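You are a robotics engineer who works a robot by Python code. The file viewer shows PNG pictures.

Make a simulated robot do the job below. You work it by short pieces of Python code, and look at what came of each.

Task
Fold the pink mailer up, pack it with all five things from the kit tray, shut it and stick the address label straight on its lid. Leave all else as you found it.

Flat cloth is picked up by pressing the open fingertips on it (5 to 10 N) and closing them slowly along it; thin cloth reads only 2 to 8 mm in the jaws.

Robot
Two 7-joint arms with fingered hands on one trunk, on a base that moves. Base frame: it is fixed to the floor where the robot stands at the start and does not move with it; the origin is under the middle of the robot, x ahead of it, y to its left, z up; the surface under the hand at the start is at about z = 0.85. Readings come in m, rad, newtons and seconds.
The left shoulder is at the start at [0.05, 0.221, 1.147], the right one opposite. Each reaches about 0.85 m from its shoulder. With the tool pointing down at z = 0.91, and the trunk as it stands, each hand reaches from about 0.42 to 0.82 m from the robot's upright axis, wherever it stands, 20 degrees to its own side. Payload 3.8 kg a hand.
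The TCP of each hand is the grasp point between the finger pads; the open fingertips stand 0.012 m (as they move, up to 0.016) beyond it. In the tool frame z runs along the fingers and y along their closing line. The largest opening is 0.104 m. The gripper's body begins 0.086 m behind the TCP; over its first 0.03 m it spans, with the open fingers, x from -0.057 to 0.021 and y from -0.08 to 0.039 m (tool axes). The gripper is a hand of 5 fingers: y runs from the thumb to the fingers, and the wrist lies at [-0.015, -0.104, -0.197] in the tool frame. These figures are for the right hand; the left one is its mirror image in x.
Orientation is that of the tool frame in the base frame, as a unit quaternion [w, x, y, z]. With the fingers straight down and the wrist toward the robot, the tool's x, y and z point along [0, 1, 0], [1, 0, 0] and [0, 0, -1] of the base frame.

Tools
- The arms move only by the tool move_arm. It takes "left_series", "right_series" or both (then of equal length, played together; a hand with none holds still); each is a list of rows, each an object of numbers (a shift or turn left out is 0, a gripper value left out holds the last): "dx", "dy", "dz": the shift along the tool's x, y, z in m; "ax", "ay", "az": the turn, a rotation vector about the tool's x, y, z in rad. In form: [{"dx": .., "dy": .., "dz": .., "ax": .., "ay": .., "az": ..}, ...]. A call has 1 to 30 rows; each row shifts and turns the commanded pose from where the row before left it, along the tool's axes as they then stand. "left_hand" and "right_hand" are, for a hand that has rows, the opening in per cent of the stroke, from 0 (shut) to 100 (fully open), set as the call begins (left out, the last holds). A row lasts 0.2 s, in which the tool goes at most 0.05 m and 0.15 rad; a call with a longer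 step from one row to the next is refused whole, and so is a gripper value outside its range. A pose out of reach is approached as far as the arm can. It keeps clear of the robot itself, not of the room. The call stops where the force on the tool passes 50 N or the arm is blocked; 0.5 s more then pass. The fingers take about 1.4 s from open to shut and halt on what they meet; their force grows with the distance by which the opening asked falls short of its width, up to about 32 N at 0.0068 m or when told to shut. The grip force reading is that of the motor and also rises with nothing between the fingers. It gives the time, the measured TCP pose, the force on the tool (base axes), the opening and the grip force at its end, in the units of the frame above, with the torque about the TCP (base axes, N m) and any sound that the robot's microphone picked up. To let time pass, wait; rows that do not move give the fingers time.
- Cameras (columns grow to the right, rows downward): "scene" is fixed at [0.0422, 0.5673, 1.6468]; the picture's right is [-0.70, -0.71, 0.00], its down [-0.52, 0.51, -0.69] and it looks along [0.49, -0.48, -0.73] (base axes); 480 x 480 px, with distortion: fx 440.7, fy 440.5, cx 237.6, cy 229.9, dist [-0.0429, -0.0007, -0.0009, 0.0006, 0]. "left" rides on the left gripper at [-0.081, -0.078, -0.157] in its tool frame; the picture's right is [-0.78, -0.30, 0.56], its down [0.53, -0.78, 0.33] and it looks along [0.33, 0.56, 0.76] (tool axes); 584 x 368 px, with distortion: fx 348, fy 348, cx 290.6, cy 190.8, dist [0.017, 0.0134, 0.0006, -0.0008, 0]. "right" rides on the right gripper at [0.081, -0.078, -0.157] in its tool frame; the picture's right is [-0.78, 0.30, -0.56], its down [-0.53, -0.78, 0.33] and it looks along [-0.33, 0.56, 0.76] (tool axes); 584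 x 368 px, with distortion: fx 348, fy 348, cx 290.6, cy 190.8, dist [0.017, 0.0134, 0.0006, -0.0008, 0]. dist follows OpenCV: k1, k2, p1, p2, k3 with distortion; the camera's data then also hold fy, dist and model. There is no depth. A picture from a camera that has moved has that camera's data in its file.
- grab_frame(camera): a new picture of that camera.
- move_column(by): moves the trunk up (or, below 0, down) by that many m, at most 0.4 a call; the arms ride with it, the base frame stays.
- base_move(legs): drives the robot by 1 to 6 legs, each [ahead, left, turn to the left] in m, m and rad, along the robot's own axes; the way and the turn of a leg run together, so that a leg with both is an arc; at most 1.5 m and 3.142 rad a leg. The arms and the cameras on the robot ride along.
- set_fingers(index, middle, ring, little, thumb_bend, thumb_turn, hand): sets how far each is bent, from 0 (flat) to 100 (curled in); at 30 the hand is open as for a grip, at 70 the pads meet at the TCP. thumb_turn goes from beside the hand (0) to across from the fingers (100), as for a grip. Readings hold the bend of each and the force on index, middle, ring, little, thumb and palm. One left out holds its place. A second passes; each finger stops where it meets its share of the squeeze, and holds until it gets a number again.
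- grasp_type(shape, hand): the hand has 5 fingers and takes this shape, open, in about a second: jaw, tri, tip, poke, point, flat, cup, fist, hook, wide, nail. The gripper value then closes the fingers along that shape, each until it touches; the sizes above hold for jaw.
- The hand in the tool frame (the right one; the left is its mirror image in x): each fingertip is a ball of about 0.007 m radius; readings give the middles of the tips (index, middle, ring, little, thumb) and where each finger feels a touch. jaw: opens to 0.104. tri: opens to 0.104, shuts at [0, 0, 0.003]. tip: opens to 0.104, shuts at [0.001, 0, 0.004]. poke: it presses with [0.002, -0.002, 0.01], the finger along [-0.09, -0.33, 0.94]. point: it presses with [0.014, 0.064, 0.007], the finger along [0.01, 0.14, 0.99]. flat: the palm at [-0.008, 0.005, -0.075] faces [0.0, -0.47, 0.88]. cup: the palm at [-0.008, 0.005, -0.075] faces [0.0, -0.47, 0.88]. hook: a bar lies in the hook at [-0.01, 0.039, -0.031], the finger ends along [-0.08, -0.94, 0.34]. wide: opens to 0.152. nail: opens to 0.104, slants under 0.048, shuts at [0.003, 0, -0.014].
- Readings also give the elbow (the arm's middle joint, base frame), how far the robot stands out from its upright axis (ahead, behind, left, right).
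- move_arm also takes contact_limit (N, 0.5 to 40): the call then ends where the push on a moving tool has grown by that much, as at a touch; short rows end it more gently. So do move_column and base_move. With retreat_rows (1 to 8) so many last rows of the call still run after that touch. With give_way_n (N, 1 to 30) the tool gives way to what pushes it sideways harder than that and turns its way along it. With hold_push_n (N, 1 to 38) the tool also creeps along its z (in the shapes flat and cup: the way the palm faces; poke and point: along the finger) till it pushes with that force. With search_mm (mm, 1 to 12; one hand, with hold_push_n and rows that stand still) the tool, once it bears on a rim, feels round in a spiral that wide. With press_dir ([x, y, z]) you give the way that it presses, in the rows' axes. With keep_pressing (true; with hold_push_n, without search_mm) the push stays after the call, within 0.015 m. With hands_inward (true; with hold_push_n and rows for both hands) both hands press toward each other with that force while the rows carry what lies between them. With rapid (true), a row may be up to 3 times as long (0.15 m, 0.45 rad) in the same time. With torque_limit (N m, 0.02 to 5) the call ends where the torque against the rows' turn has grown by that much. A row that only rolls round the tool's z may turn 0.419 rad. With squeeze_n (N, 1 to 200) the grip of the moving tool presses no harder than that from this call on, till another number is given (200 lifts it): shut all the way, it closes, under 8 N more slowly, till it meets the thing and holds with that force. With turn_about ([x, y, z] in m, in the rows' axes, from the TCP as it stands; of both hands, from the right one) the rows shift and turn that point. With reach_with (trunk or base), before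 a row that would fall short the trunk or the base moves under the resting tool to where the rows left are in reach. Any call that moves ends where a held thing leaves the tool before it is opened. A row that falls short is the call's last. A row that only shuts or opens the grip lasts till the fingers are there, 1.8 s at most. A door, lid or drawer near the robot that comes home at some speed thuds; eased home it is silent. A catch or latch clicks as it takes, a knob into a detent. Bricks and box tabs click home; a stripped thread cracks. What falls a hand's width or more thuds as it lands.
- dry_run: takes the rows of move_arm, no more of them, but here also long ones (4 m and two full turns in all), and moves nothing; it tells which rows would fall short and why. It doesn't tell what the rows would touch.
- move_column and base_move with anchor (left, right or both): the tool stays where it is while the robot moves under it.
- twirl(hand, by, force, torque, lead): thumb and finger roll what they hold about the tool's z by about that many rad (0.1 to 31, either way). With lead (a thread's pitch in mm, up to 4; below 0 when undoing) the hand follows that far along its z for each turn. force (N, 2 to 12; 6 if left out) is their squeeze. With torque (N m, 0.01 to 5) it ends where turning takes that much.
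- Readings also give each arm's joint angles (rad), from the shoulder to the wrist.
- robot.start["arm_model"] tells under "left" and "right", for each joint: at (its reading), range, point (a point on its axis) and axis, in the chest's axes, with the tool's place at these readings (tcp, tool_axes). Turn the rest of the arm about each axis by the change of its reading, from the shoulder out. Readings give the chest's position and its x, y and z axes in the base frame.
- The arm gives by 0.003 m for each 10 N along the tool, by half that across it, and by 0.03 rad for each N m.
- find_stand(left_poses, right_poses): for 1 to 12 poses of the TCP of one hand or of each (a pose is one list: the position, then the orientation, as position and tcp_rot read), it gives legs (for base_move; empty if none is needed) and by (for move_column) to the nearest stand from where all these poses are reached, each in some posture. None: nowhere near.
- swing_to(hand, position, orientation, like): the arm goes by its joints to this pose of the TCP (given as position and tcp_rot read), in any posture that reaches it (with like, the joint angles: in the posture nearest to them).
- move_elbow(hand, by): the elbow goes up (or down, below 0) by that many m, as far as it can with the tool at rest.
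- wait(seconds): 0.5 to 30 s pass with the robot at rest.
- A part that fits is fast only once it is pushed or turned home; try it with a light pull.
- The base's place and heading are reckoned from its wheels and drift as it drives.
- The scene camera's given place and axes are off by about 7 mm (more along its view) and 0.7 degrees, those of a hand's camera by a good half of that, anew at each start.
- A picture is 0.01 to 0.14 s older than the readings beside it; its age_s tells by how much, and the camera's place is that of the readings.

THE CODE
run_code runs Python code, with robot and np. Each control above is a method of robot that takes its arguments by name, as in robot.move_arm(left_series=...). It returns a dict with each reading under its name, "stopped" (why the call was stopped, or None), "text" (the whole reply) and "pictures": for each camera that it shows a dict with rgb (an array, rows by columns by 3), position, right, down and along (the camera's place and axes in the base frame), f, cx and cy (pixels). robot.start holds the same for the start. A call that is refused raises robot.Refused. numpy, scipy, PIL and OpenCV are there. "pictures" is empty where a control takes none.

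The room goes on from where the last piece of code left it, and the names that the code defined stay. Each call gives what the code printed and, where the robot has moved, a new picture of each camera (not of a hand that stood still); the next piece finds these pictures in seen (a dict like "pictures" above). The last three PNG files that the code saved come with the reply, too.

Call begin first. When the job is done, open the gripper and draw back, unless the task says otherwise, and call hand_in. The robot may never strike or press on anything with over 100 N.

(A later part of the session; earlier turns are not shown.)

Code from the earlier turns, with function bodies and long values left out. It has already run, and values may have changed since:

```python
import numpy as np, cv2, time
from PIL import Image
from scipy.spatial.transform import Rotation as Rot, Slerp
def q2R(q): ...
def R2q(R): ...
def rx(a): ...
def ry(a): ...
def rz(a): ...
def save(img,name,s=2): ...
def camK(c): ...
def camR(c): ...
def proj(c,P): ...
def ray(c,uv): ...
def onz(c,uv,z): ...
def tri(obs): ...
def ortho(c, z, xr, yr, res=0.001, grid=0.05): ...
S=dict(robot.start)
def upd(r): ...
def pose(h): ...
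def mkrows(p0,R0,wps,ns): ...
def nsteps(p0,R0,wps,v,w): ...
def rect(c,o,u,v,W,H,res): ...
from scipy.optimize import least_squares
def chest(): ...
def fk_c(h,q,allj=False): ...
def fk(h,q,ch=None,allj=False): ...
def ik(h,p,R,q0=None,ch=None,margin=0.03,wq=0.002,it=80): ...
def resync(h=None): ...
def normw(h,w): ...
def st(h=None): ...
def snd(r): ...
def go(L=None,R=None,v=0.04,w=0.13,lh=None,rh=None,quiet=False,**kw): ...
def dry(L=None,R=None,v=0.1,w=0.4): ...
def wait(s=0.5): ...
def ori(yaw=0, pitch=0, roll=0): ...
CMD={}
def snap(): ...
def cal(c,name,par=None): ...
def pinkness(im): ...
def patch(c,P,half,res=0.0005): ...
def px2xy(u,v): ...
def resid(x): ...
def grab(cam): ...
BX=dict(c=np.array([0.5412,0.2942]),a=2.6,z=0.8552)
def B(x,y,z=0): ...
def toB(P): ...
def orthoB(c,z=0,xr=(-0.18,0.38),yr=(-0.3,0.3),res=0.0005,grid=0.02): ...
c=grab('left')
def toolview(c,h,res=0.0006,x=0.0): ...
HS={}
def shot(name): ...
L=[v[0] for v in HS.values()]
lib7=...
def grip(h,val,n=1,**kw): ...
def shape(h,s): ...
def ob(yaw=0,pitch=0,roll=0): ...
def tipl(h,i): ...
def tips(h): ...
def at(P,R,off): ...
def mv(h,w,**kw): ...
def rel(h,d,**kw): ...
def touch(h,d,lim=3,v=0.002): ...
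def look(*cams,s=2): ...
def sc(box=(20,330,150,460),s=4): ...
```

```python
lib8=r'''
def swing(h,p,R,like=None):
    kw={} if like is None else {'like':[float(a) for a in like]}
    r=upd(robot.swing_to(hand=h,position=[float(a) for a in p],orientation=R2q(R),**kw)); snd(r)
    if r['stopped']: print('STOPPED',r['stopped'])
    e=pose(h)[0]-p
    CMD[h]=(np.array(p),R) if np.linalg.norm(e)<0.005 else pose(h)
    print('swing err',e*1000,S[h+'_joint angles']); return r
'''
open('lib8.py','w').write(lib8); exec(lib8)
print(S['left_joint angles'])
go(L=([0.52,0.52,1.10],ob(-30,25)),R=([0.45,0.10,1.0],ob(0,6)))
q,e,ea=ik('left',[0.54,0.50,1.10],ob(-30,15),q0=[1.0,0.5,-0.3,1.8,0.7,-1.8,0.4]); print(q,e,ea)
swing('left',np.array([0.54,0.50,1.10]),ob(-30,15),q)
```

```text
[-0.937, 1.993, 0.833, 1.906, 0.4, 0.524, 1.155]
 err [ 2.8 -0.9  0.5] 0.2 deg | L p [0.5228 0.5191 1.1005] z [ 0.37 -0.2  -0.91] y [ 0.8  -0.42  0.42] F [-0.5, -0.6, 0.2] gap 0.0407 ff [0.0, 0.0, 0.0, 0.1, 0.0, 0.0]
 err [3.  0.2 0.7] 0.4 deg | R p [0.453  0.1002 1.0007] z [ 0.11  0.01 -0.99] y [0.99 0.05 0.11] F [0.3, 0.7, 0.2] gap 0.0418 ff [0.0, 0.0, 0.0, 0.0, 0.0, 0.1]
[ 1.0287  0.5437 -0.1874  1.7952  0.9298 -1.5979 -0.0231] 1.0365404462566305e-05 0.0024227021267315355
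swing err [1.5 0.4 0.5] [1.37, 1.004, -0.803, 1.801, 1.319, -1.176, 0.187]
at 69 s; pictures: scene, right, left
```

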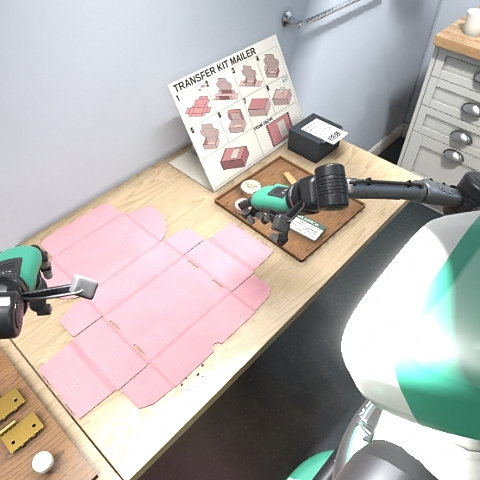

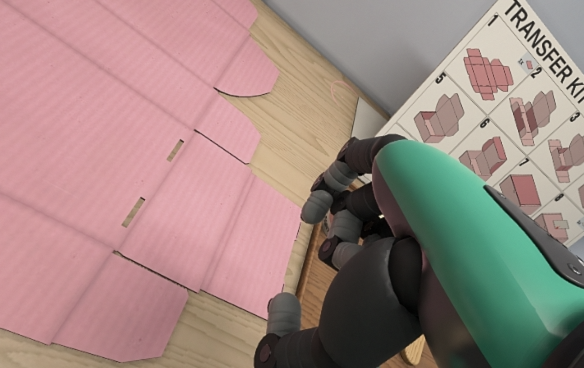

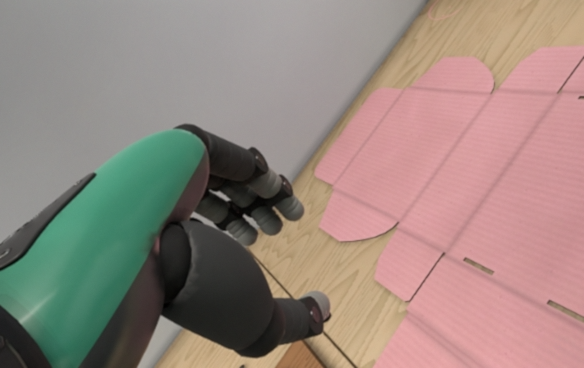

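```python
go(L=[(B(0.02,0.085,0.10),ob(-70,0)),(B(0.02,0.085,0.025),None)])
wait(0.5); st('left')
r=touch('left',[0,0,-0.03],lim=4)
wait(0.5); st('left'); print(tips('left'),S['left_mean force'])
print(r['text'][:1500])
```

```text
err [-0.   0.5  0.1] 0.2 deg | L p [0.5563 0.3805 0.8803] z [ 0. -0. -1.] y [ 0.38 -0.92  0.  ] F [0.2, -0.1, -0.7] gap 0.0407 ff [0.0, 0.0, 0.1, 0.1, 0.0, 0.1]
L p [0.5561 0.3802 0.8797] z [ 0. -0. -1.] y [ 0.38 -0.92  0.  ] F [0.1, -0.8, -0.2] gap 0.0407 ff [0.0, 0.0, 0.1, 0.1, 0.0, 0.0]
STOPPED: stopped in row 11 (left hand): the force on the tool changed by as much as was asked; the commanded pose now lies on the row's line, as far along as the tool got
 err [ 0.6 -0.7 15.9] 0.1 deg | L p [0.5569 0.3793 0.8661] z [ 0. -0. -1.] y [ 0.38 -0.92  0.  ] F [0.8, -0.3, 0.7] gap 0.0415 ff [0.0, 0.5, 0.0, 0.0, 0.3, 0.0]
L p [0.5569 0.3793 0.8661] z [ 0. -0. -1.] y [ 0.38 -0.92  0.  ] F [0.0, -1.0, 1.4] gap 0.0415 ff [0.9, 0.2, 0.1, 0.0, 0.0, 0.1]
[[0.0256 0.0555 0.0077]
 [0.0402 0.062  0.0072]
 [0.0565 0.0666 0.0102]
 [0.0717 0.0711 0.0221]
 [0.0113 0.1119 0.0078]] [-0.13, -0.15, 1.13]
time: 74.7
left_position: [0.5569, 0.3793, 0.8661]
left_tcp_rot: [0.001, 0.981, 0.196, 0.0]
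left_wrist_force: [0.8, -0.3, 0.7]
left_moment: [0.0, -0.02, 0.05]
left_finger_gap: 0.0415
left_finger_force: 0.1
left_shape: jaw
left_bend: [54.0, 54.0, 54.0, 54.0, 54.0, 100.0]
left_finger forces: [0.0, 0.5, 0.0, 0.0, 0.3, 0.0]
left_fingertips: [[-0.0051, 0.0288, 0.0033], [0.0108, 0.0277, 0.0038], [0.0277, 0.0289, 0.0007], [0.0436, 0.0299, -0.0112], [-0.0004, -0.0281, 0.0031]]
left_touch: [-, [0.0084, 0.0257, 0.0122], -, -, [-0.0035, -0.0322, 0.0122]]
left_joint angles: [1.225, 0.538, -1.038, 1.269, 1.492, -1.162, -0.681]
left_elbow: [0.2369, 0.6347, 1.0391]
right_position: [0.4529, 0.1003, 1.0006]
right_tcp_rot: [0.036, 0.688, 0.724, 0.04]
right_wrist_force: [-0.1, -0.2, 0.1]
right_moment: [-0.01, -0.04, 0.02]
right_finger_gap: 0.0418
right_finger_force: 0.0
right_shape: nail
right_bend: [63.0, 93.0, 95.0, 96.0, 42.0, 100.0]
right_finger forces: [0.0, 0.0, 0.0, 0.0, 0.0, 0.0]
right_fingertips: [[0.001, 0.0281, -0.0149], [-0.0092, -0.0044, -0.048], [-0.0248, -0.0071, -0.0555], [-0.0373, -0.0085, -0.0619], [0.0013, -0.0274, -0.0151]]
right_joint angles: [1.166, 1.105, -0.862, 2.285, 0.88, -1.482, 0.997]
right_elbow: [0.1661, -0.1918, 1.0862]
left joints allow a turn about the tool's z of: [0.873, -2.967]
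trunk travel left (down, up): [-0.226, 0.23]
robot x, y, heading: [-0.0419, 0.2734, 0.031]
stands out: [0.668, 0.343, 0.428, 0.546]
chest position: [-0.0291, 0.2752, 1.1535]
chest axe
at 75 s; pictures: scene, left
```

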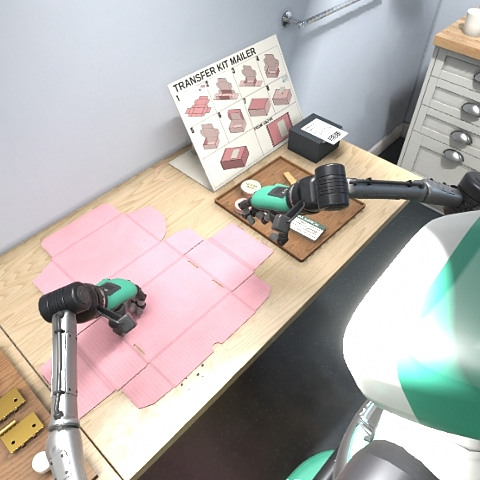

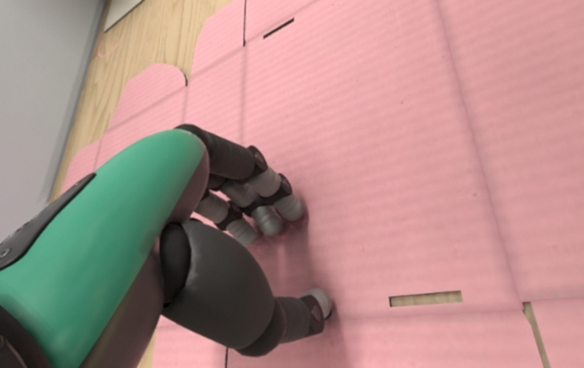

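```python
BX['z']=0.8542
rel('left',[0,0,-0.0025],v=0.002); wait(0.5); print(S['left_mean force'])
Rr=ob(0,6); th=tipl('right',4); print(th)
go(R=[at(B(-0.170,-0.05,0.06),Rr,th),at(B(-0.170,-0.05,0.02),Rr,th)])
wait(0.5); print(tips('right'))
r=touch('right',[0,0,-0.02],lim=3)
wait(0.5); print(tips('right'),S['right_mean force'],S.get('right_touch'))
look('right')
```

```text
err [0.2 0.1 2.3] 0.0 deg | L p [0.5571 0.3794 0.8659] z [ 0. -0. -1.] y [ 0.38 -0.92  0.  ] F [0.9, -0.1, 5.3] gap 0.0424 ff [0.0, 1.7, 0.0, 0.1, 2.4, 0.1]
[0.48, -0.06, 4.4]
[ 0.0013 -0.0274 -0.0151]
 err [ 2. -0.  1.] 0.4 deg | R p [0.4035 0.2365 0.863 ] z [ 0.11  0.01 -0.99] y [0.99 0.05 0.11] F [-0.1, 0.4, 0.3] gap 0.0418 ff [0.1, 0.0, 0.1, 0.0, 0.0, 0.1]
[[-0.113  -0.0502  0.0268]
 [-0.1488 -0.0607  0.0562]
 [-0.1522 -0.0763  0.0633]
 [-0.1543 -0.0888  0.0695]
 [-0.1682 -0.0502  0.0211]]
STOPPED: stopped in row 10 (right hand): the force on the tool changed by as much as was asked; the commanded pose now lies on the row's line, as far along as the tool got
 err [2.2 0.7 3.6] 0.4 deg | R p [0.4037 0.2372 0.8456] z [ 0.11  0.01 -0.99] y [0.99 0.05 0.11] F [0.3, -0.1, 0.7] gap 0.0426 ff [0.1, 0.0, 0.1, 0.0, 1.0, 0.0]
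[[-0.1128 -0.0497  0.0096]
 [-0.1486 -0.0603  0.039 ]
 [-0.1519 -0.0759  0.0461]
 [-0.1539 -0.0884  0.0523]
 [-0.1698 -0.0484  0.0029]] [-0.47, -0.54, 1.97] [None, None, None, None, [-0.0028, -0.0312, -0.0065]]
at 82 s; pictures: scene, right, right.png
```

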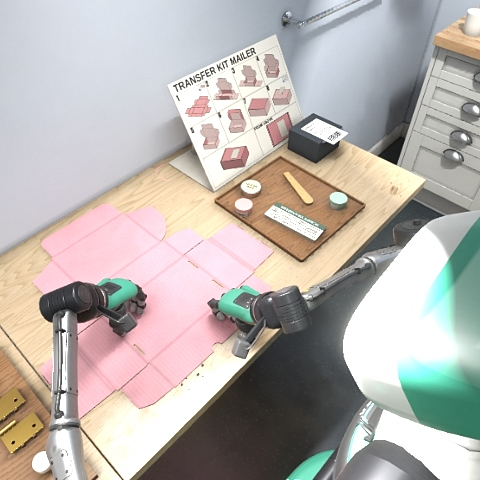

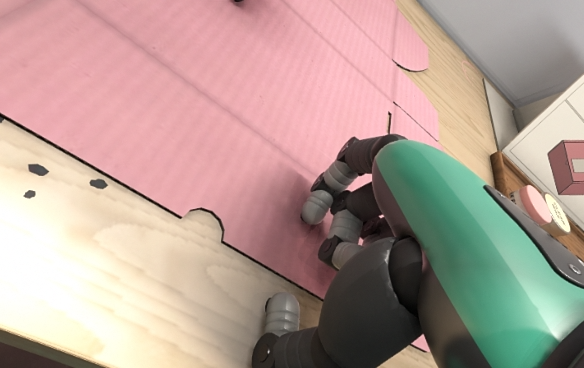

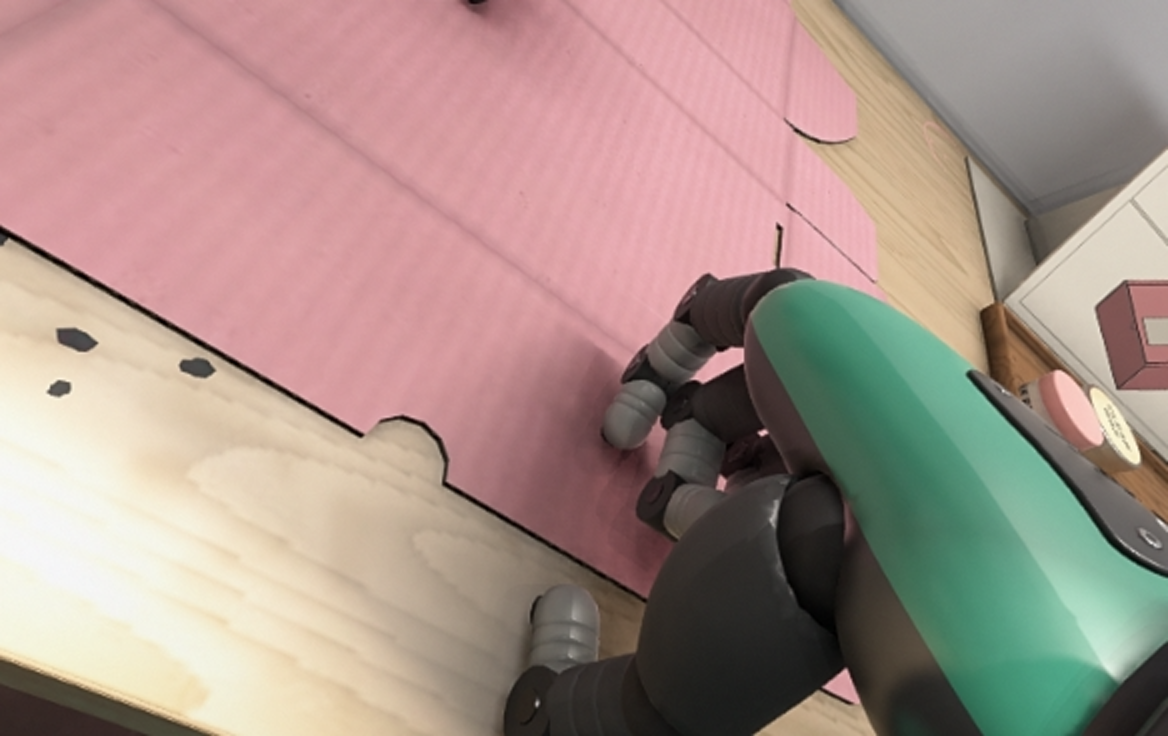

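```python
for k in range(4):
    r=rel('right',[0.0045,0,0],v=0.0015,hold_push_n=2.5)
    print(tips('right')[4],S.get('right_touch'))
look('right')
```

```text
err [-1.5 -0.6  0. ] 0.0 deg | R p [0.4067 0.2368 0.8456] z [ 0.11  0.01 -0.99] y [0.99 0.05 0.11] F [-0.6, -0.7, 1.8] gap 0.0423 ff [0.1, 0.1, 0.0, 0.0, 2.3, 0.1]
[-0.1667 -0.0511  0.0039] [None, None, None, None, [-0.003, -0.0309, -0.0077]]
 err [1.1 0.1 0.2] 0.3 deg | R p [0.4123 0.2371 0.8458] z [ 0.1   0.01 -0.99] y [0.99 0.05 0.1 ] F [-0.2, -1.1, 1.5] gap 0.0419 ff [0.1, 0.0, 0.0, 0.1, 1.8, 0.1]
[-0.161  -0.0509  0.0042] [None, None, None, None, [-0.0031, -0.0306, -0.0065]]
 err [-1.9  0.6  0.6] 0.1 deg | R p [0.4149 0.2379 0.8464] z [ 0.1   0.01 -0.99] y [0.99 0.05 0.1 ] F [-1.5, -0.7, 1.8] gap 0.0419 ff [0.1, 0.0, 0.1, 0.1, 2.0, 0.0]
[-0.1581 -0.0488  0.0042] [None, None, None, None, [-0.002, -0.0292, -0.0074]]
 err [ 1.6  0.2 -0.5] 0.1 deg | R p [0.421  0.2383 0.8459] z [ 0.1   0.01 -0.99] y [0.99 0.05 0.1 ] F [-1.8, 0.1, 2.6] gap 0.042 ff [0.0, 0.0, 0.0, 0.1, 3.1, 0.1]
[-0.1521 -0.0495  0.0038] [None, None, None, None, [-0.003, -0.0306, -0.0065]]
at 86 s; pictures: scene, right, right.png
```

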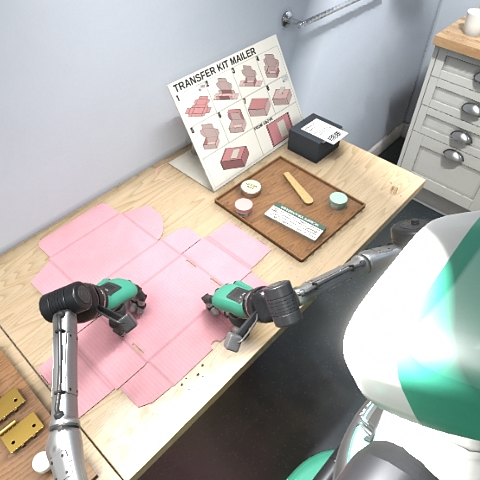

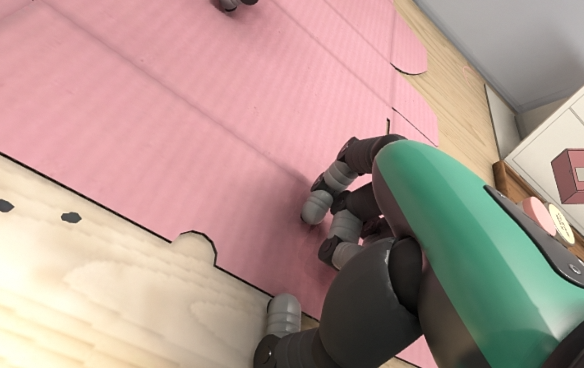

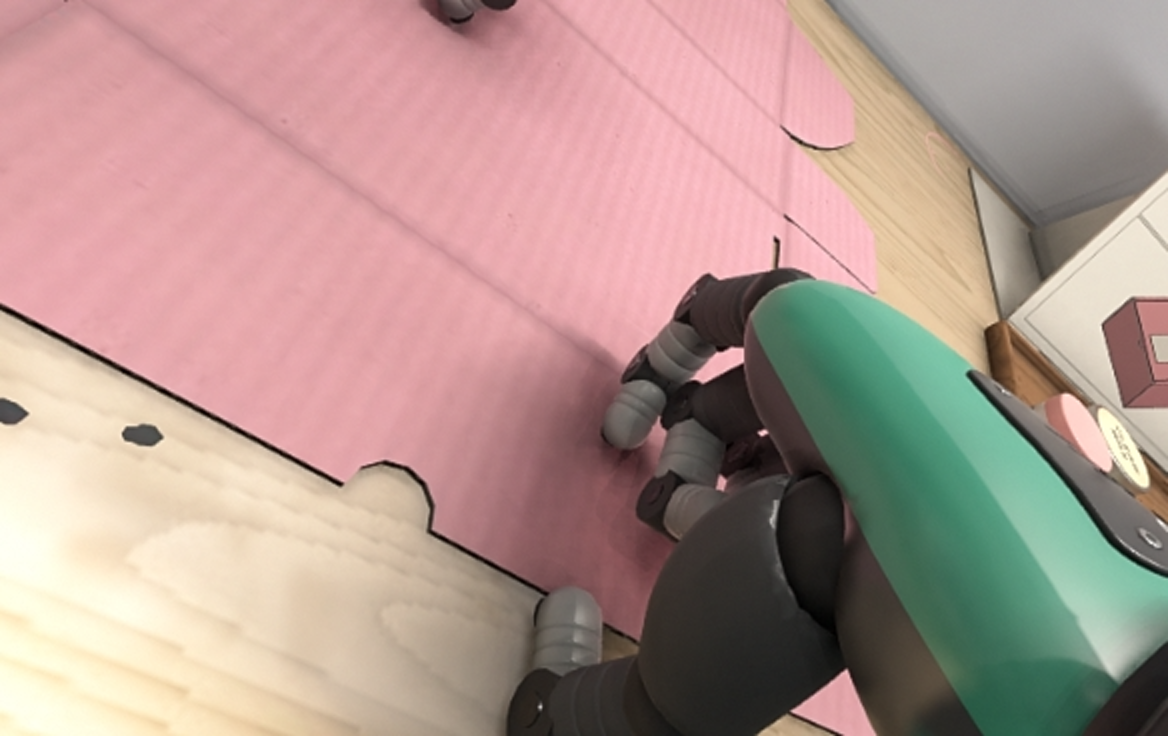

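```python
r=rel('right',[0.002,0,0.012],v=0.002)
wait(0.5); print(tips('right')[4],S.get('right_touch'),S['right_mean force'])
look('right','left')
```

```text
err [0.2 0.2 0.1] 0.1 deg | R p [0.4232 0.2386 0.858 ] z [ 0.11  0.01 -0.99] y [0.99 0.05 0.11] F [-0.8, 0.1, 0.5] gap 0.0427 ff [0.1, 0.1, 0.0, 0.0, 0.1, 0.0]
[-0.15   -0.0492  0.0156] [None, None, None, None, [-0.003, -0.0306, -0.0065]] [0.03, -0.03, -0.04]
at 88 s; pictures: scene, right, right.png, left.png
```

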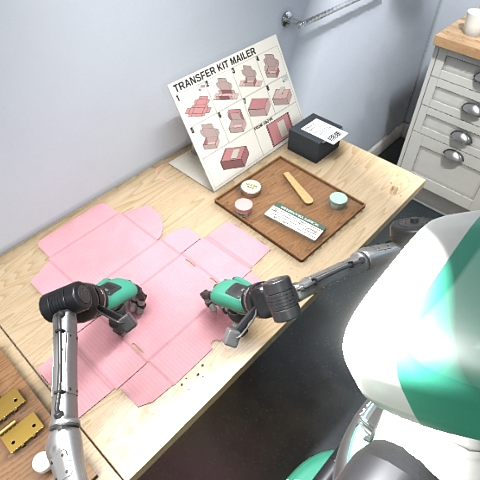

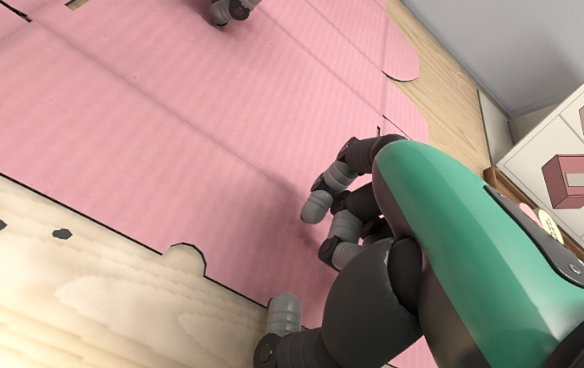

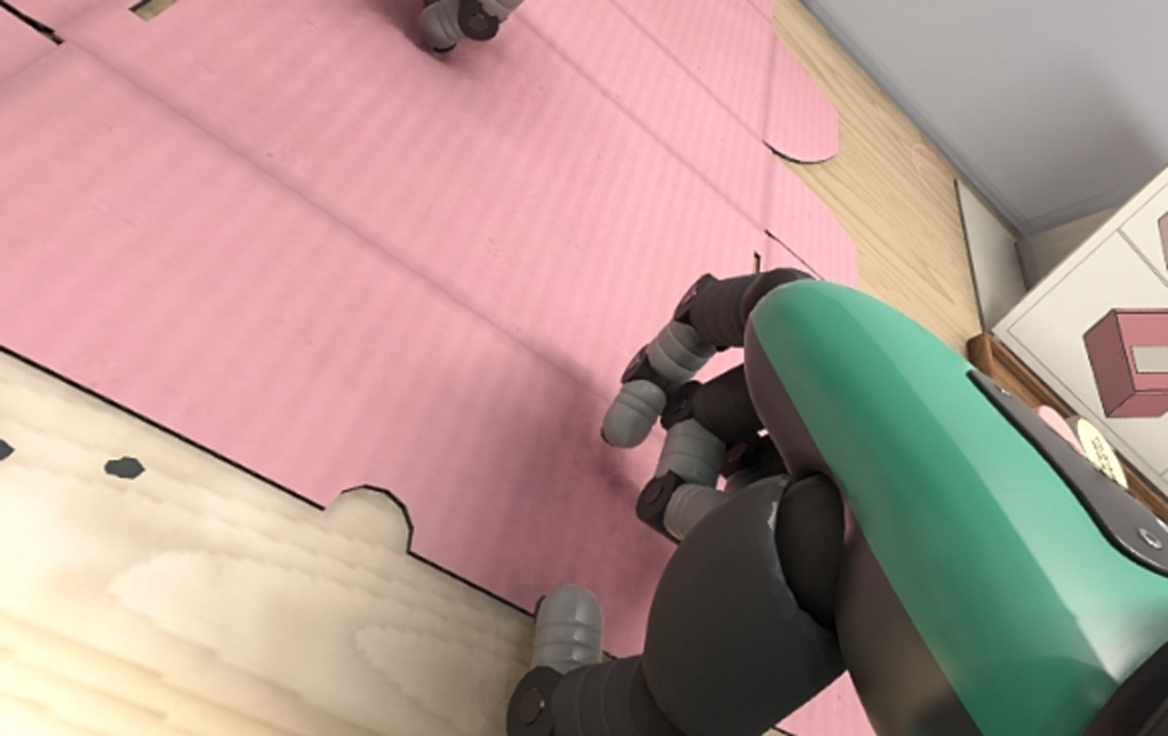

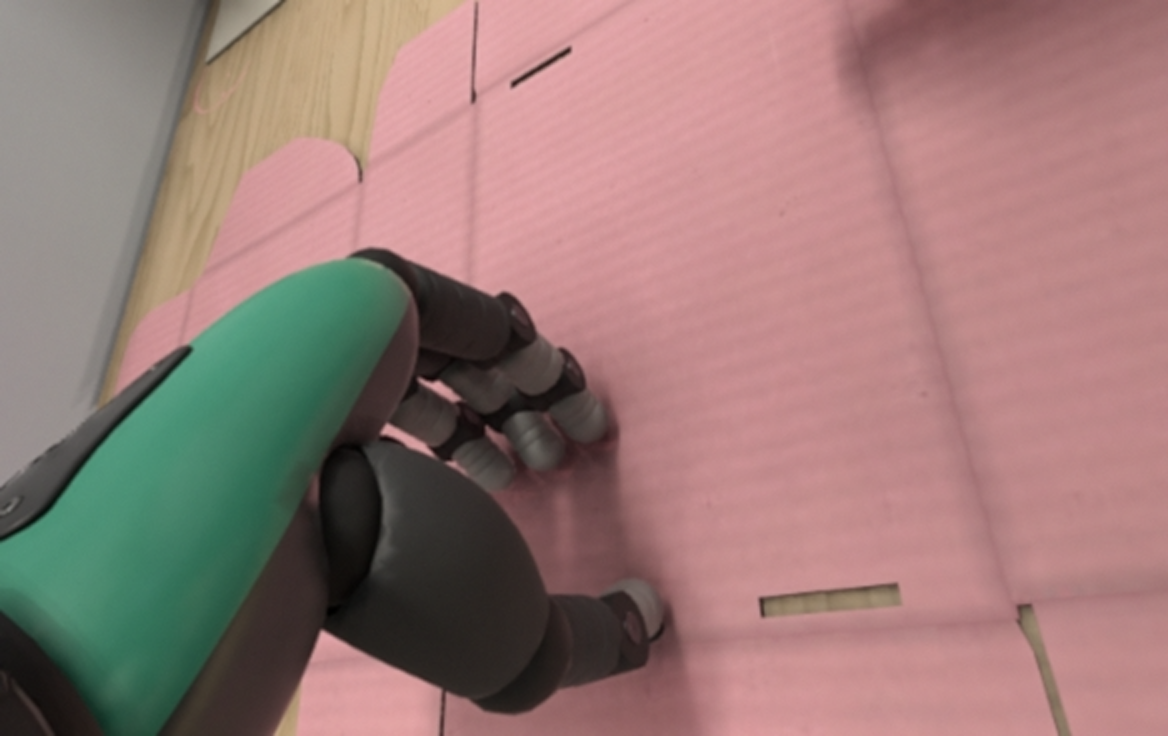

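```python
lib9=r'''
HX,HY,HW=0.0762,0.117,0.0745
def mir(P,s): return [(x,s*y) for x,y in P]
PAN={}  # name: (parent, hinge point(2d), hinge dir(2d; folding up is a positive turn), outline)
PAN['base']=(None,None,None,[(-HX,-HY),(-HX,HY),(HX,HY),(HX,-HY)])
PAN['front']=('base',(-HX,0),(0,1),[(-HX,-.114),(-.151,-.114),(-.151,-.011),(-.141,0),(-.151,.011),(-.151,.114),(-HX,.114)])
PAN['back']=('base',(HX,0),(0,-1),[(HX,-.114),(.150,-.114),(.150,.114),(HX,.114)])
PAN['lid']=('back',(.150,0),(0,-1),[(.150,-.107),(.300,-.107),(.300,.107),(.150,.107)])
PAN['tuck']=('lid',(.300,0),(0,-1),[(.300,-.102),(.350,-.102),(.364,-.095),(.369,-.082),(.369,.082),(.364,.095),(.350,.102),(.300,.102)])
for s,n in ((1,'L'),(-1,'R')):
    PAN['ef'+n]=('front',(0,s*.113),(s,0),mir([(-.079,.113),(-.149,.113),(-.146,.160),(-.132,.186),(-.083,.186),(-.079,.182)],s))
    PAN['eb'+n]=('back',(0,s*.113),(s,0),mir([(.079,.113),(.149,.113),(.146,.160),(.133,.186),(.083,.186),(.079,.182)],s))
    PAN['w'+n]=('lid',(0,s*.107),(s,0),mir([(.152,.107),(.157,.122),(.172,.142),(.217,.172),(.270,.172),(.292,.110),(.297,.107)],s))
    PAN['s'+n]=('base',(0,s*HY),(s,0),mir([(-.0775,HY),(-.0775,.192),(.0775,.192),(.0775,HY)],s))
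    PAN['t'+n]=('s'+n,(0,s*.192),(s,0),mir([(-.074,.192),(-.074,.198),(.074,.198),(.074,.192)],s))
    PAN['i'+n]=('t'+n,(0,s*.198),(s,0),mir([(-.074,.198),(-.0705,.271),(.0705,.271),(.074,.198)],s))
ANG={k:0. for k in PAN}
def pT(n,A=None):
    A=A or ANG; par,hp,hd,o=PAN[n]
    if par is None: return np.eye(3),np.zeros(3)
    R,t=pT(par,A); Rh=Rot.from_rotvec(np.radians(A[n])*np.array([hd[0],hd[1],0.])).as_matrix(); p=np.array([hp[0],hp[1],0.])
    return R@Rh,R@(p-Rh@p)+t
def pp(n,x,y,z=0,A=None):
    R,t=pT(n,A); return R@np.array([x,y,z])+t
def Bv(P,bx=None):
    bx=bx or BX; return np.atleast_2d(P)@rz(bx['a']).T+np.array([bx['c'][0],bx['c'][1],bx['z']])
SLOT=[(sx*.0405,sy*.1115) for sx in (1,-1) for sy in (1,-1)]
def overlay(c,s=2,box=None,A=None,only=None,col=(0,0,255)):
    im=cv2.resize(c['rgb'],None,fx=s,fy=s,interpolation=cv2.INTER_CUBIC)
    def line(P):
        Q=np.vstack([np.linspace(P[i],P[(i+1)%len(P)],12) for i in range(len(P))]); uv=(proj(c,Bv(Q))+0.5)*s-0.5
        for a,b in zip(uv[:-1],uv[1:]):
            if np.abs(a).max()<3000 and np.abs(b).max()<3000: cv2.line(im,tuple(int(k) for k in (a*16)),tuple(int(k) for k in (b*16)),col,1,cv2.LINE_AA,4)
    for n in (only or PAN): line(np.array([pp(n,x,y,0,A) for x,y in PAN[n][3]]))
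    for x,y in SLOT: line(np.array([(x-.0155,y-.002,0),(x+.0155,y-.002,0),(x+.0155,y+.002,0),(x-.0155,y+.002,0)]))
    if box: im=im[int(box[2]*s):int(box[3]*s),int(box[0]*s):int(box[1]*s)]
    return im
def fit(obs,free,posefree=True,show=True):
    # obs: (cam, panel, x, y, u, v)
    def un(x):
        A=dict(ANG); A.update({k:x[3+i] for i,k in enumerate(free)})
        return A,dict(c=BX['c']+x[:2]*0.001*posefree,a=BX['a']+x[2]*posefree,z=BX['z'])
    def f(x):
        A,bx=un(x)
        return np.r_[np.ravel([proj(c,Bv(pp(n,a,b,0,A),bx))[0]-np.array([u,v]) for c,n,a,b,u,v in obs]),x[:3]*0.01]
    s=least_squares(f,np.r_[0,0,0,[ANG[k] for k in free]].astype(float),diff_step=None)
    A,bx=un(s.x); ANG.update(A); BX.update(bx)
    if show: print('BX',BX,{k:round(ANG[k],1) for k in free},'res',np.linalg.norm(s.fun[:-3].reshape(-1,2),axis=1).round(1))
def edgefit(cams,panels,free=(),posefree=True,rng=(10,5,3),show=True):
    # fits free outline edges (pink against not pink) and slots
    for w in rng:
        obs=[]
        for c in cams:
            pk=cv2.GaussianBlur(pinkness(c['rgb']),(0,0),0.6); g=c['rgb'].astype(np.float32).mean(-1); H,W=pk.shape
            for n in panels:
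                o=np.array(PAN[n][3]); cen=o.mean(0)
                for i in range(len(o)):
                    a,b=o[i],o[(i+1)%len(o)]; Ln=np.linalg.norm(b-a)
                    if Ln<0.02: continue
                    for t in np.linspace(0.12,0.88,int(Ln/0.008)):
                        q=a+(b-a)*t; u0,u1,uc=proj(c,Bv([pp(n,*q),pp(n,*(q+(b-a)/Ln*0.002)),pp(n,*(q+(cen-q)*0.05))]))
                        d=u1-u0; d/=np.linalg.norm(d)+1e-9; nn=np.array([-d[1],d[0]]); nn*=-np.sign(nn@(uc-u0))
                        ts=np.arange(-w-2,w+2.01,0.25); S_=(u0+ts[:,None]*nn).astype(np.float32)
                        if S_.min()<1 or S_[:,0].max()>W-2 or S_[:,1].max()>H-2: continue
                        v=cv2.remap(pk,S_[:,0][None],S_[:,1][None],cv2.INTER_LINEAR)[0]; gv=cv2.remap(g,S_[:,0][None],S_[:,1][None],cv2.INTER_LINEAR)[0]
                        hi,lo=v[:6].mean(),v[-6:].mean()
                        if hi>0.045 and lo<0.02 and hi-lo>0.04 and gv[-6:].mean()>0.75*gv[:6].mean():
                            k=np.argmax(v<(hi+lo)/2); obs.append((c,n,q,u0+ts[k]*nn,nn))
        def un(x):
            A=dict(ANG); A.update({k:x[3+i] for i,k in enumerate(free)})
            return A,dict(c=BX['c']+x[:2]*0.001*posefree,a=BX['a']+x[2]*posefree,z=BX['z'])
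        def f(x):
            A,bx=un(x); T={n:pT(n,A) for n in panels}
            return np.r_[[(proj(c,Bv(T[n][0]@np.r_[q,0]+T[n][1],bx))[0]-u)@nn for c,n,q,u,nn in obs],x[:3]*0.02]
        s=least_squares(f,np.r_[0,0,0,[ANG[k] for k in free]].astype(float),loss='cauchy',f_scale=max(0.7,w/4))
        A,bx=un(s.x); ANG.update(A); BX.update(bx)
    if show: print('BX',BX,{k:round(ANG[k],1) for k in free},'n',len(obs),'med',np.median(np.abs(s.fun[:-3])).round(2))
SB=(10,330,150,460)
def view(*cams,ov=True):
    out={}
    for n in cams:
        c=grab(n); out[n]=c
        if n=='scene': im=overlay(c,3.5,SB) if ov else cv2.resize(c['rgb'][SB[2]:SB[3],SB[0]:SB[1]],None,fx=3.5,fy=3.5,interpolation=cv2.INTER_CUBIC)
        else: im=overlay(c,2) if ov else cv2.resize(c['rgb'],None,fx=2,fy=2,interpolation=cv2.INTER_CUBIC)
        Image.fromarray(im).save(n+'.png')
    return out
'''
open('lib9.py','w').write(lib9); exec(lib9)
cs=grab('scene'); cr=grab('right')
edgefit([cs,cr],list(PAN))
view('scene','right')
```

```text
BX {'c': array([0.5474, 0.2926]), 'a': np.float64(3.5281149023152936), 'z': 0.8542} {} n 209 med 0.43
at 88 s; pictures: scene.png, right.png
```

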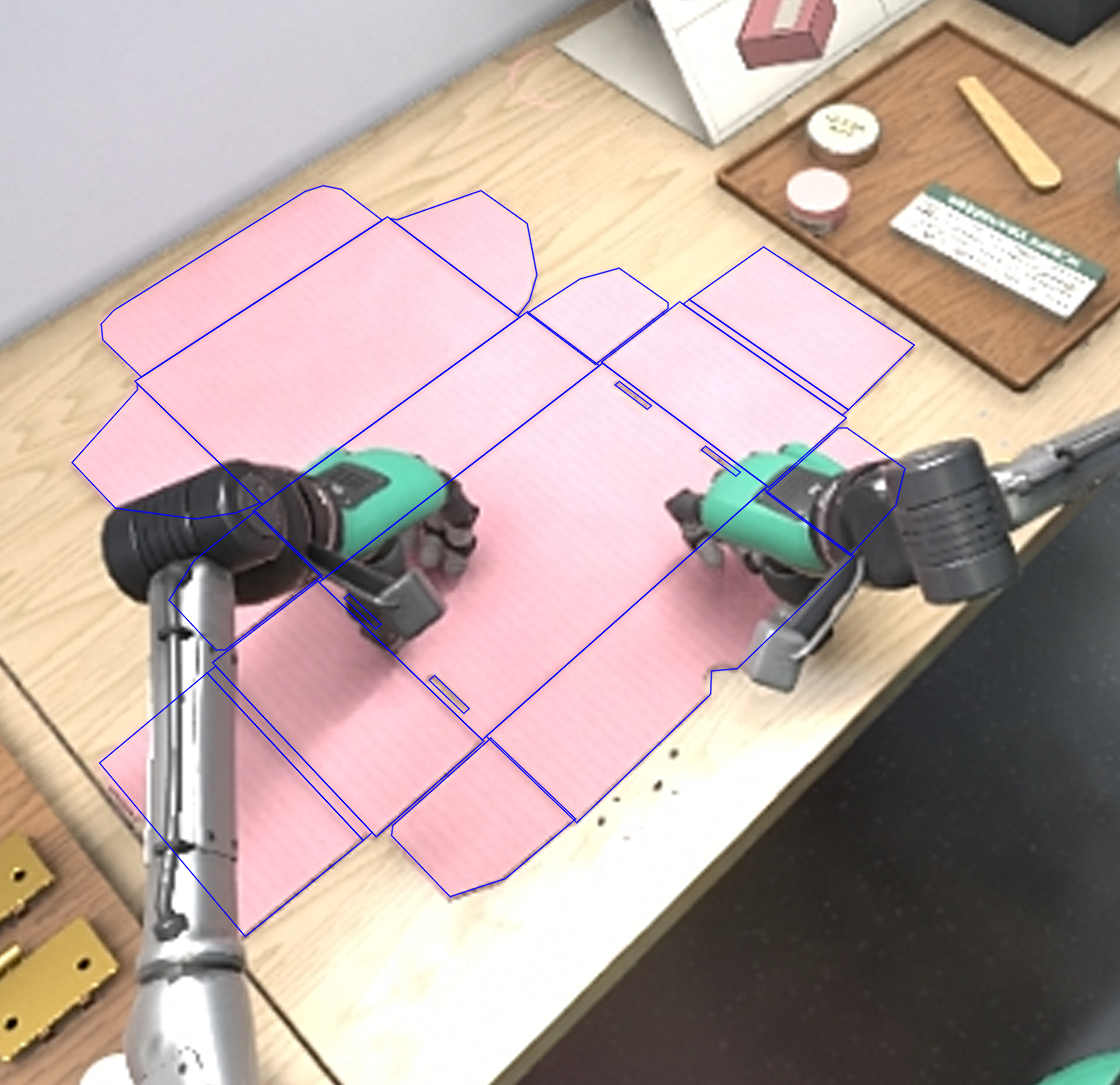

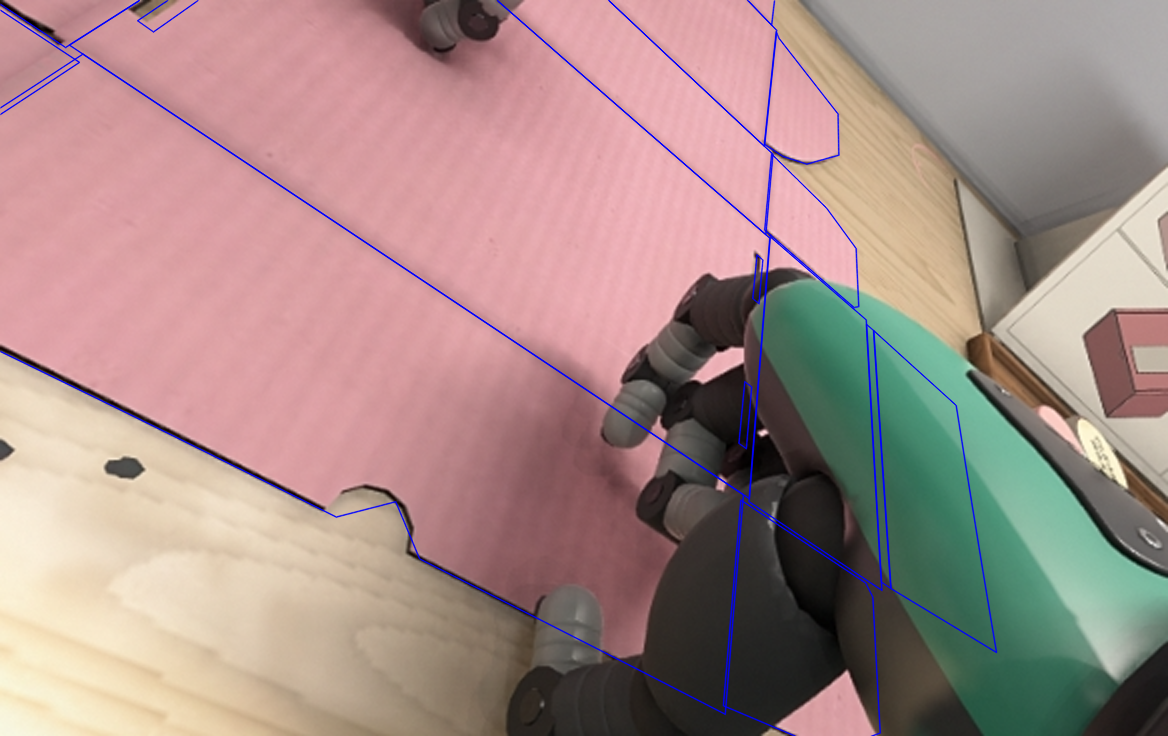

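```python
rel('left',[0,0,0.02],quiet=True); grip('left',100)
go(L=(B(0.02,0.11,0.02),ob(-70,0)),R=at(B(-0.170,-0.05,0.03),ob(0,6),tipl('right',4)),quiet=True)
touch('left',[0,0,-0.02],lim=3)
r=go(L=(None,None),hold_push_n=12,keep_pressing=True); wait(1.0); print(S['left_mean force'],S.get('left_touch'),S['left_fingertips'])
r=upd(robot.set_fingers(index=100,hand='right')); print(S['right_fingertips'],S['right_bend'],S['right_shape'])
```

```text
STOPPED: stopped in row 9 (left hand): the force on the tool changed by as much as was asked; the commanded pose now lies on the row's line, as far along as the tool got
 err [ 0.  -1.3 10.1] 0.7 deg | L p [0.5606 0.4023 0.8643] z [ 0.   -0.01 -1.  ] y [ 0.39 -0.92  0.01] F [0.2, -0.2, 1.5] gap 0.0983 ff [0.0, 0.7, 0.1, 0.0, 0.0, 0.0]
 err [ 0.3  0.8 -0.9] 0.7 deg | L p [0.5609 0.4031 0.8634] z [ 0.   -0.01 -1.  ] y [ 0.4  -0.92  0.01] F [0.4, 1.2, 5.5] gap 0.098 ff [0.0, 5.3, 0.0, 0.0, 0.0, 0.1]
[-0.74, 1.08, 8.21] [None, [0.0087, 0.0619, 0.0109], None, None, [0.0002, -0.0594, 0.0093]] [[-0.0063, 0.057, 0.0037], [0.0102, 0.0589, 0.0028], [0.0286, 0.06, 0.0009], [0.0424, 0.0571, -0.0189], [0.0003, -0.0599, 0.0023]]
[[0.0045, -0.0077, -0.0563], [-0.0092, -0.0044, -0.048], [-0.0248, -0.0071, -0.0555], [-0.0373, -0.0085, -0.0619], [0.0011, -0.0291, -0.0152]] [99.0, 93.0, 95.0, 96.0, 42.0, 100.0] fingers
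at 101 s; pictures: scene, right, left
```

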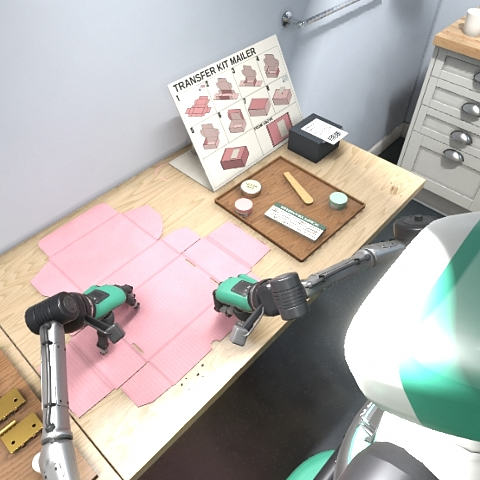

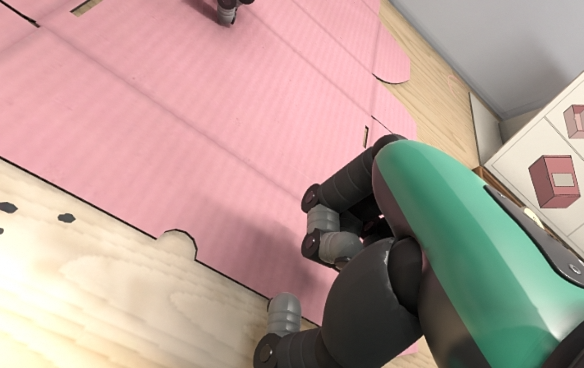

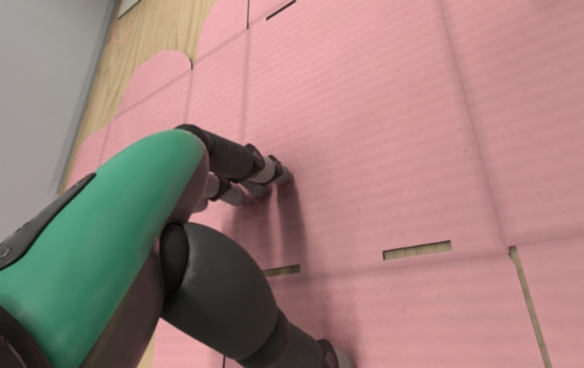

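```python
th=tipl('right',4)
for pit,rol in ((-10,0),(-10,-12),(-10,-24)):
    go(R=at(B(-0.175,-0.07,0.014),ob(0,pit,rol),th),quiet=True)
    touch('right',[0,0,-0.02],lim=2)
    rel('right',[0,0,-0.001],quiet=True); wait(0.5)
    t=S['right_touch'][4] if S.get('right_touch') else None
    p,R=pose('right')
    print(pit,rol,'touch-ball',None if t is None else (np.array(t)-tipl('right',4))*1000,'world',None if t is None else toB(p+R@np.array(t)),tips('right')[4],S['right_mean force'],S['right_joint angles'])
    rel('right',[0,0,0.012],quiet=True)
```

```text
STOPPED: stopped in row 7 (right hand): the force on the tool changed by as much as was asked; the commanded pose now lies on the row's line, as far along as the tool got
 err [ 1.5  1.6 10.5] 0.1 deg | R p [0.4046 0.214  0.8387] z [-0.17 -0.01 -0.99] y [ 0.98  0.06 -0.17] F [-0.9, -0.1, 0.0] gap 0.0335 ff [0.0, 0.1, 0.0, 0.1, 0.0, 0.0]
-10 0 touch-ball [-2.6  3.7  8.2] world [-0.1695 -0.0715 -0.0035] [-0.1717 -0.0689  0.0052] [0.29, 0.05, 2.57] [0.993, 0.705, -1.133, 2.1, 0.639, -1.583, 1.152]
STOPPED: stopped in row 7 (right hand): the force on the tool changed by as much as was asked; the commanded pose now lies on the row's line, as far along as the tool got
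 err [-1.8 -0.4  8.9] 0.3 deg | R p [0.4015 0.2079 0.8377] z [-0.16 -0.21 -0.96] y [ 0.99  0.02 -0.17] F [-0.6, 0.4, 0.2] gap 0.0338 ff [0.1, 0.0, 0.0, 0.0, 0.1, 0.0]
-10 -12 touch-ball [5.2 5.  6.1] world [-0.1725 -0.0663 -0.005 ] [-0.1764 -0.07    0.0028] [-0.23, -0.02, 1.25] [1.066, 0.599, -1.223, 2.047, 0.56, -1.782, 1.127]
STOPPED: stopped in row 8 (right hand): the force on the tool changed by as much as was asked; the commanded pose now lies on the row's line, as far along as the tool got
 err [ 2.  -0.3 11.3] 0.2 deg | R p [0.4056 0.2041 0.8417] z [-0.15 -0.41 -0.9 ] y [ 0.99 -0.01 -0.16] F [0.2, -0.3, 0.7] gap 0.0338 ff [0.1, 0.1, 0.0, 0.1, 0.0, 0.1]
-10 -24 touch-ball [5.8 6.3 7.7] world [-0.1678 -0.0674 -0.0045] [-0.1727 -0.0692  0.0058] [-0.55, -0.18, 2.37] [1.134, 0.48, -1.321, 1.955, 0.489, -1.948, 1.08]
at 118 s; pictures: scene, right
```

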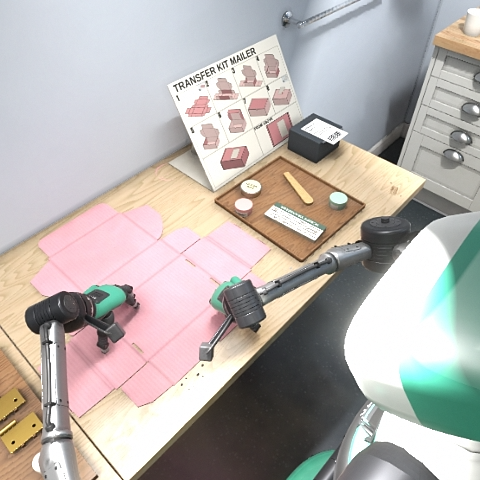

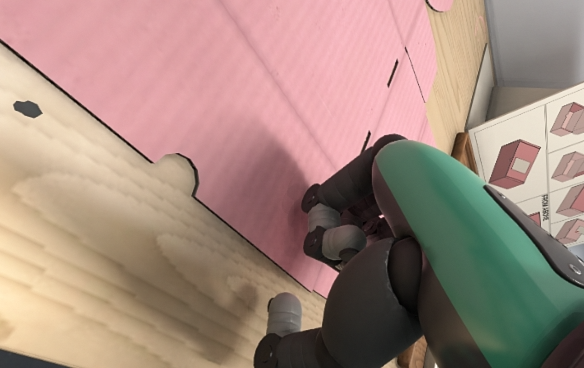

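```python
print(S['left_mean force'])
Rr=ob(0,-5,-10)
go(R=at(B(-0.166,-0.05,0.014),Rr,th),quiet=True)
touch('right',[0,0,-0.02],lim=2)
rel('right',[0,0,-0.0012],quiet=True); wait(0.5)
def rep(h,i):
    p,R=pose(h); t=S[h+'_touch'][i] if S.get(h+'_touch') else None
    print('ball',tips(h)[i]*1000,'touch',None if t is None else (toB(p+R@np.array(t))*1000).round(1),'F',S.get(h+'_mean force'),S[h+'_finger forces'])
rep('right',4)
for k in range(6):
    rel('right',[0.0025,0,0],v=0.00125,quiet=True); wait(0.5); rep('right',4)
    if S['right_mean force'][0]<-3: break
view('right',ov=False)
```

```text
[-2.29, 1.97, 12.43]
STOPPED: stopped in row 7 (right hand): the force on the tool changed by as much as was asked; the commanded pose now lies on the row's line, as far along as the tool got
 err [-0.9  0.2  9.9] 0.3 deg | R p [0.4117 0.2302 0.8409] z [-0.07 -0.18 -0.98] y [ 1.    0.05 -0.08] F [-0.3, 1.0, -0.3] gap 0.0334 ff [0.1, 0.0, 0.0, 0.0, 0.0, 0.0]
ball [-167.0348  -50.1153    3.2255] touch [-162.6  -44.8   -4. ] F [-0.8, -0.39, 3.5] [0.1, 0.0, 0.0, 0.1, 3.7, 0.1]
ball [-166.9104  -49.7222    3.2255] touch [-161.6  -45.1   -4.2] F [-1.2, -0.29, 3.91] [0.0, 0.0, 0.1, 0.0, 3.7, 0.0]
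ball [-163.2037  -51.3534    4.1255] touch [-159.2  -47.    -3.3] F [-1.13, -0.17, 3.33] [0.0, 0.1, 0.1, 0.1, 3.6, 0.1]
ball [-159.8043  -49.8144    3.1178] touch [-155.2  -44.9   -4.6] F [-0.96, -0.53, 3.45] [0.1, 0.0, 0.0, 0.1, 3.4, 0.1]
ball [-158.1075  -49.919     3.4178] touch [-153.   -47.5   -2.5] F [-2.9, 0.05, 2.65] [0.0, 0.1, 0.0, 0.1, 3.8, 0.0]
ball [-157.255   -49.9784    4.7957] touch [-153.3  -47.9   -2.1] F [-5.1, -0.46, 5.69] [0.1, 0.0, 0.0, 0.1, 8.6, 0.0]
at 133 s; pictures: scene, right, right.png
```

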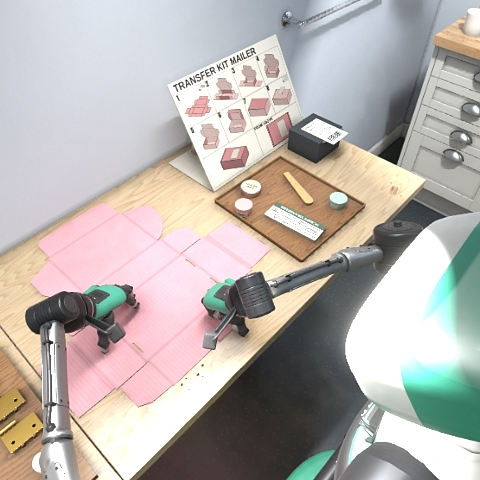

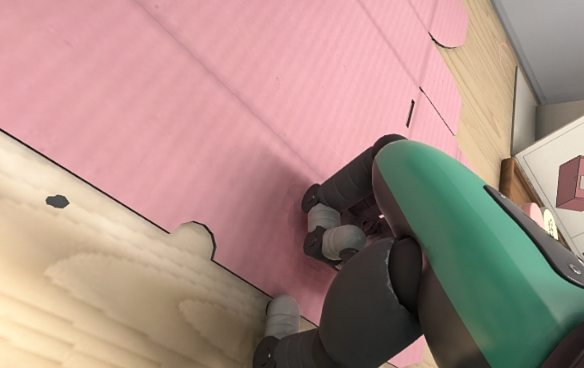

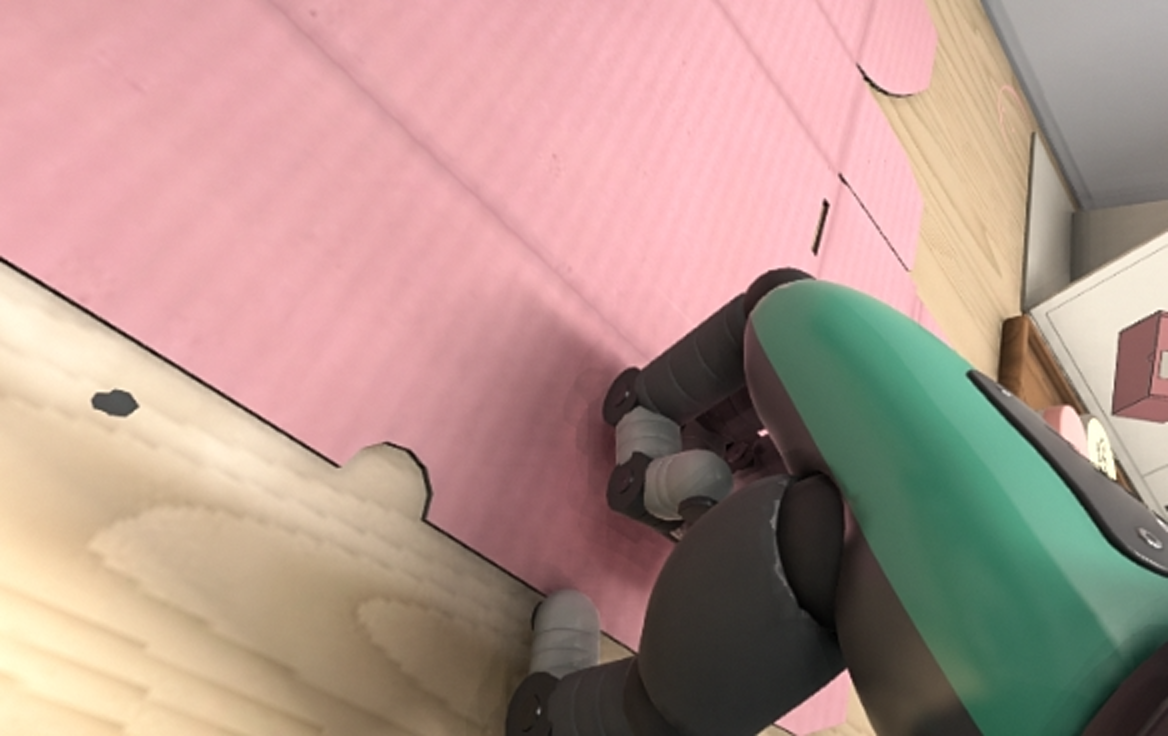

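```python
for k in range(4):
    rel('right',[0.0003,0,0.003],v=0.0015,quiet=True); wait(0.5); rep('right',4)
view('right',ov=False)
```

```text
ball [-156.8564  -49.6423    5.8487] touch [-151.8  -51.4   -0.3] F [-3.8, -0.61, 0.85] [0.0, 0.1, 0.0, 0.1, 4.1, 0.0]
ball [-156.4688  -52.0829    7.6111] touch [-151.4  -55.6    0. ] F [-2.68, -0.45, -0.63] [0.0, 0.0, 0.1, 0.0, 2.9, 0.0]
ball [-156.1544  -51.8174   11.2994] touch [-150.6  -56.4    4.1] F [-3.2, -1.05, -0.62] [0.0, 0.0, 0.0, 0.0, 3.1, 0.0]
ball [-154.2432  -51.5344   13.8368] touch [-150.   -56.     5.7] F [0.21, -0.15, 0.26] [0.0, 0.1, 0.0, 0.0, 0.0, 0.0]
at 141 s; pictures: scene, right, right.png
```

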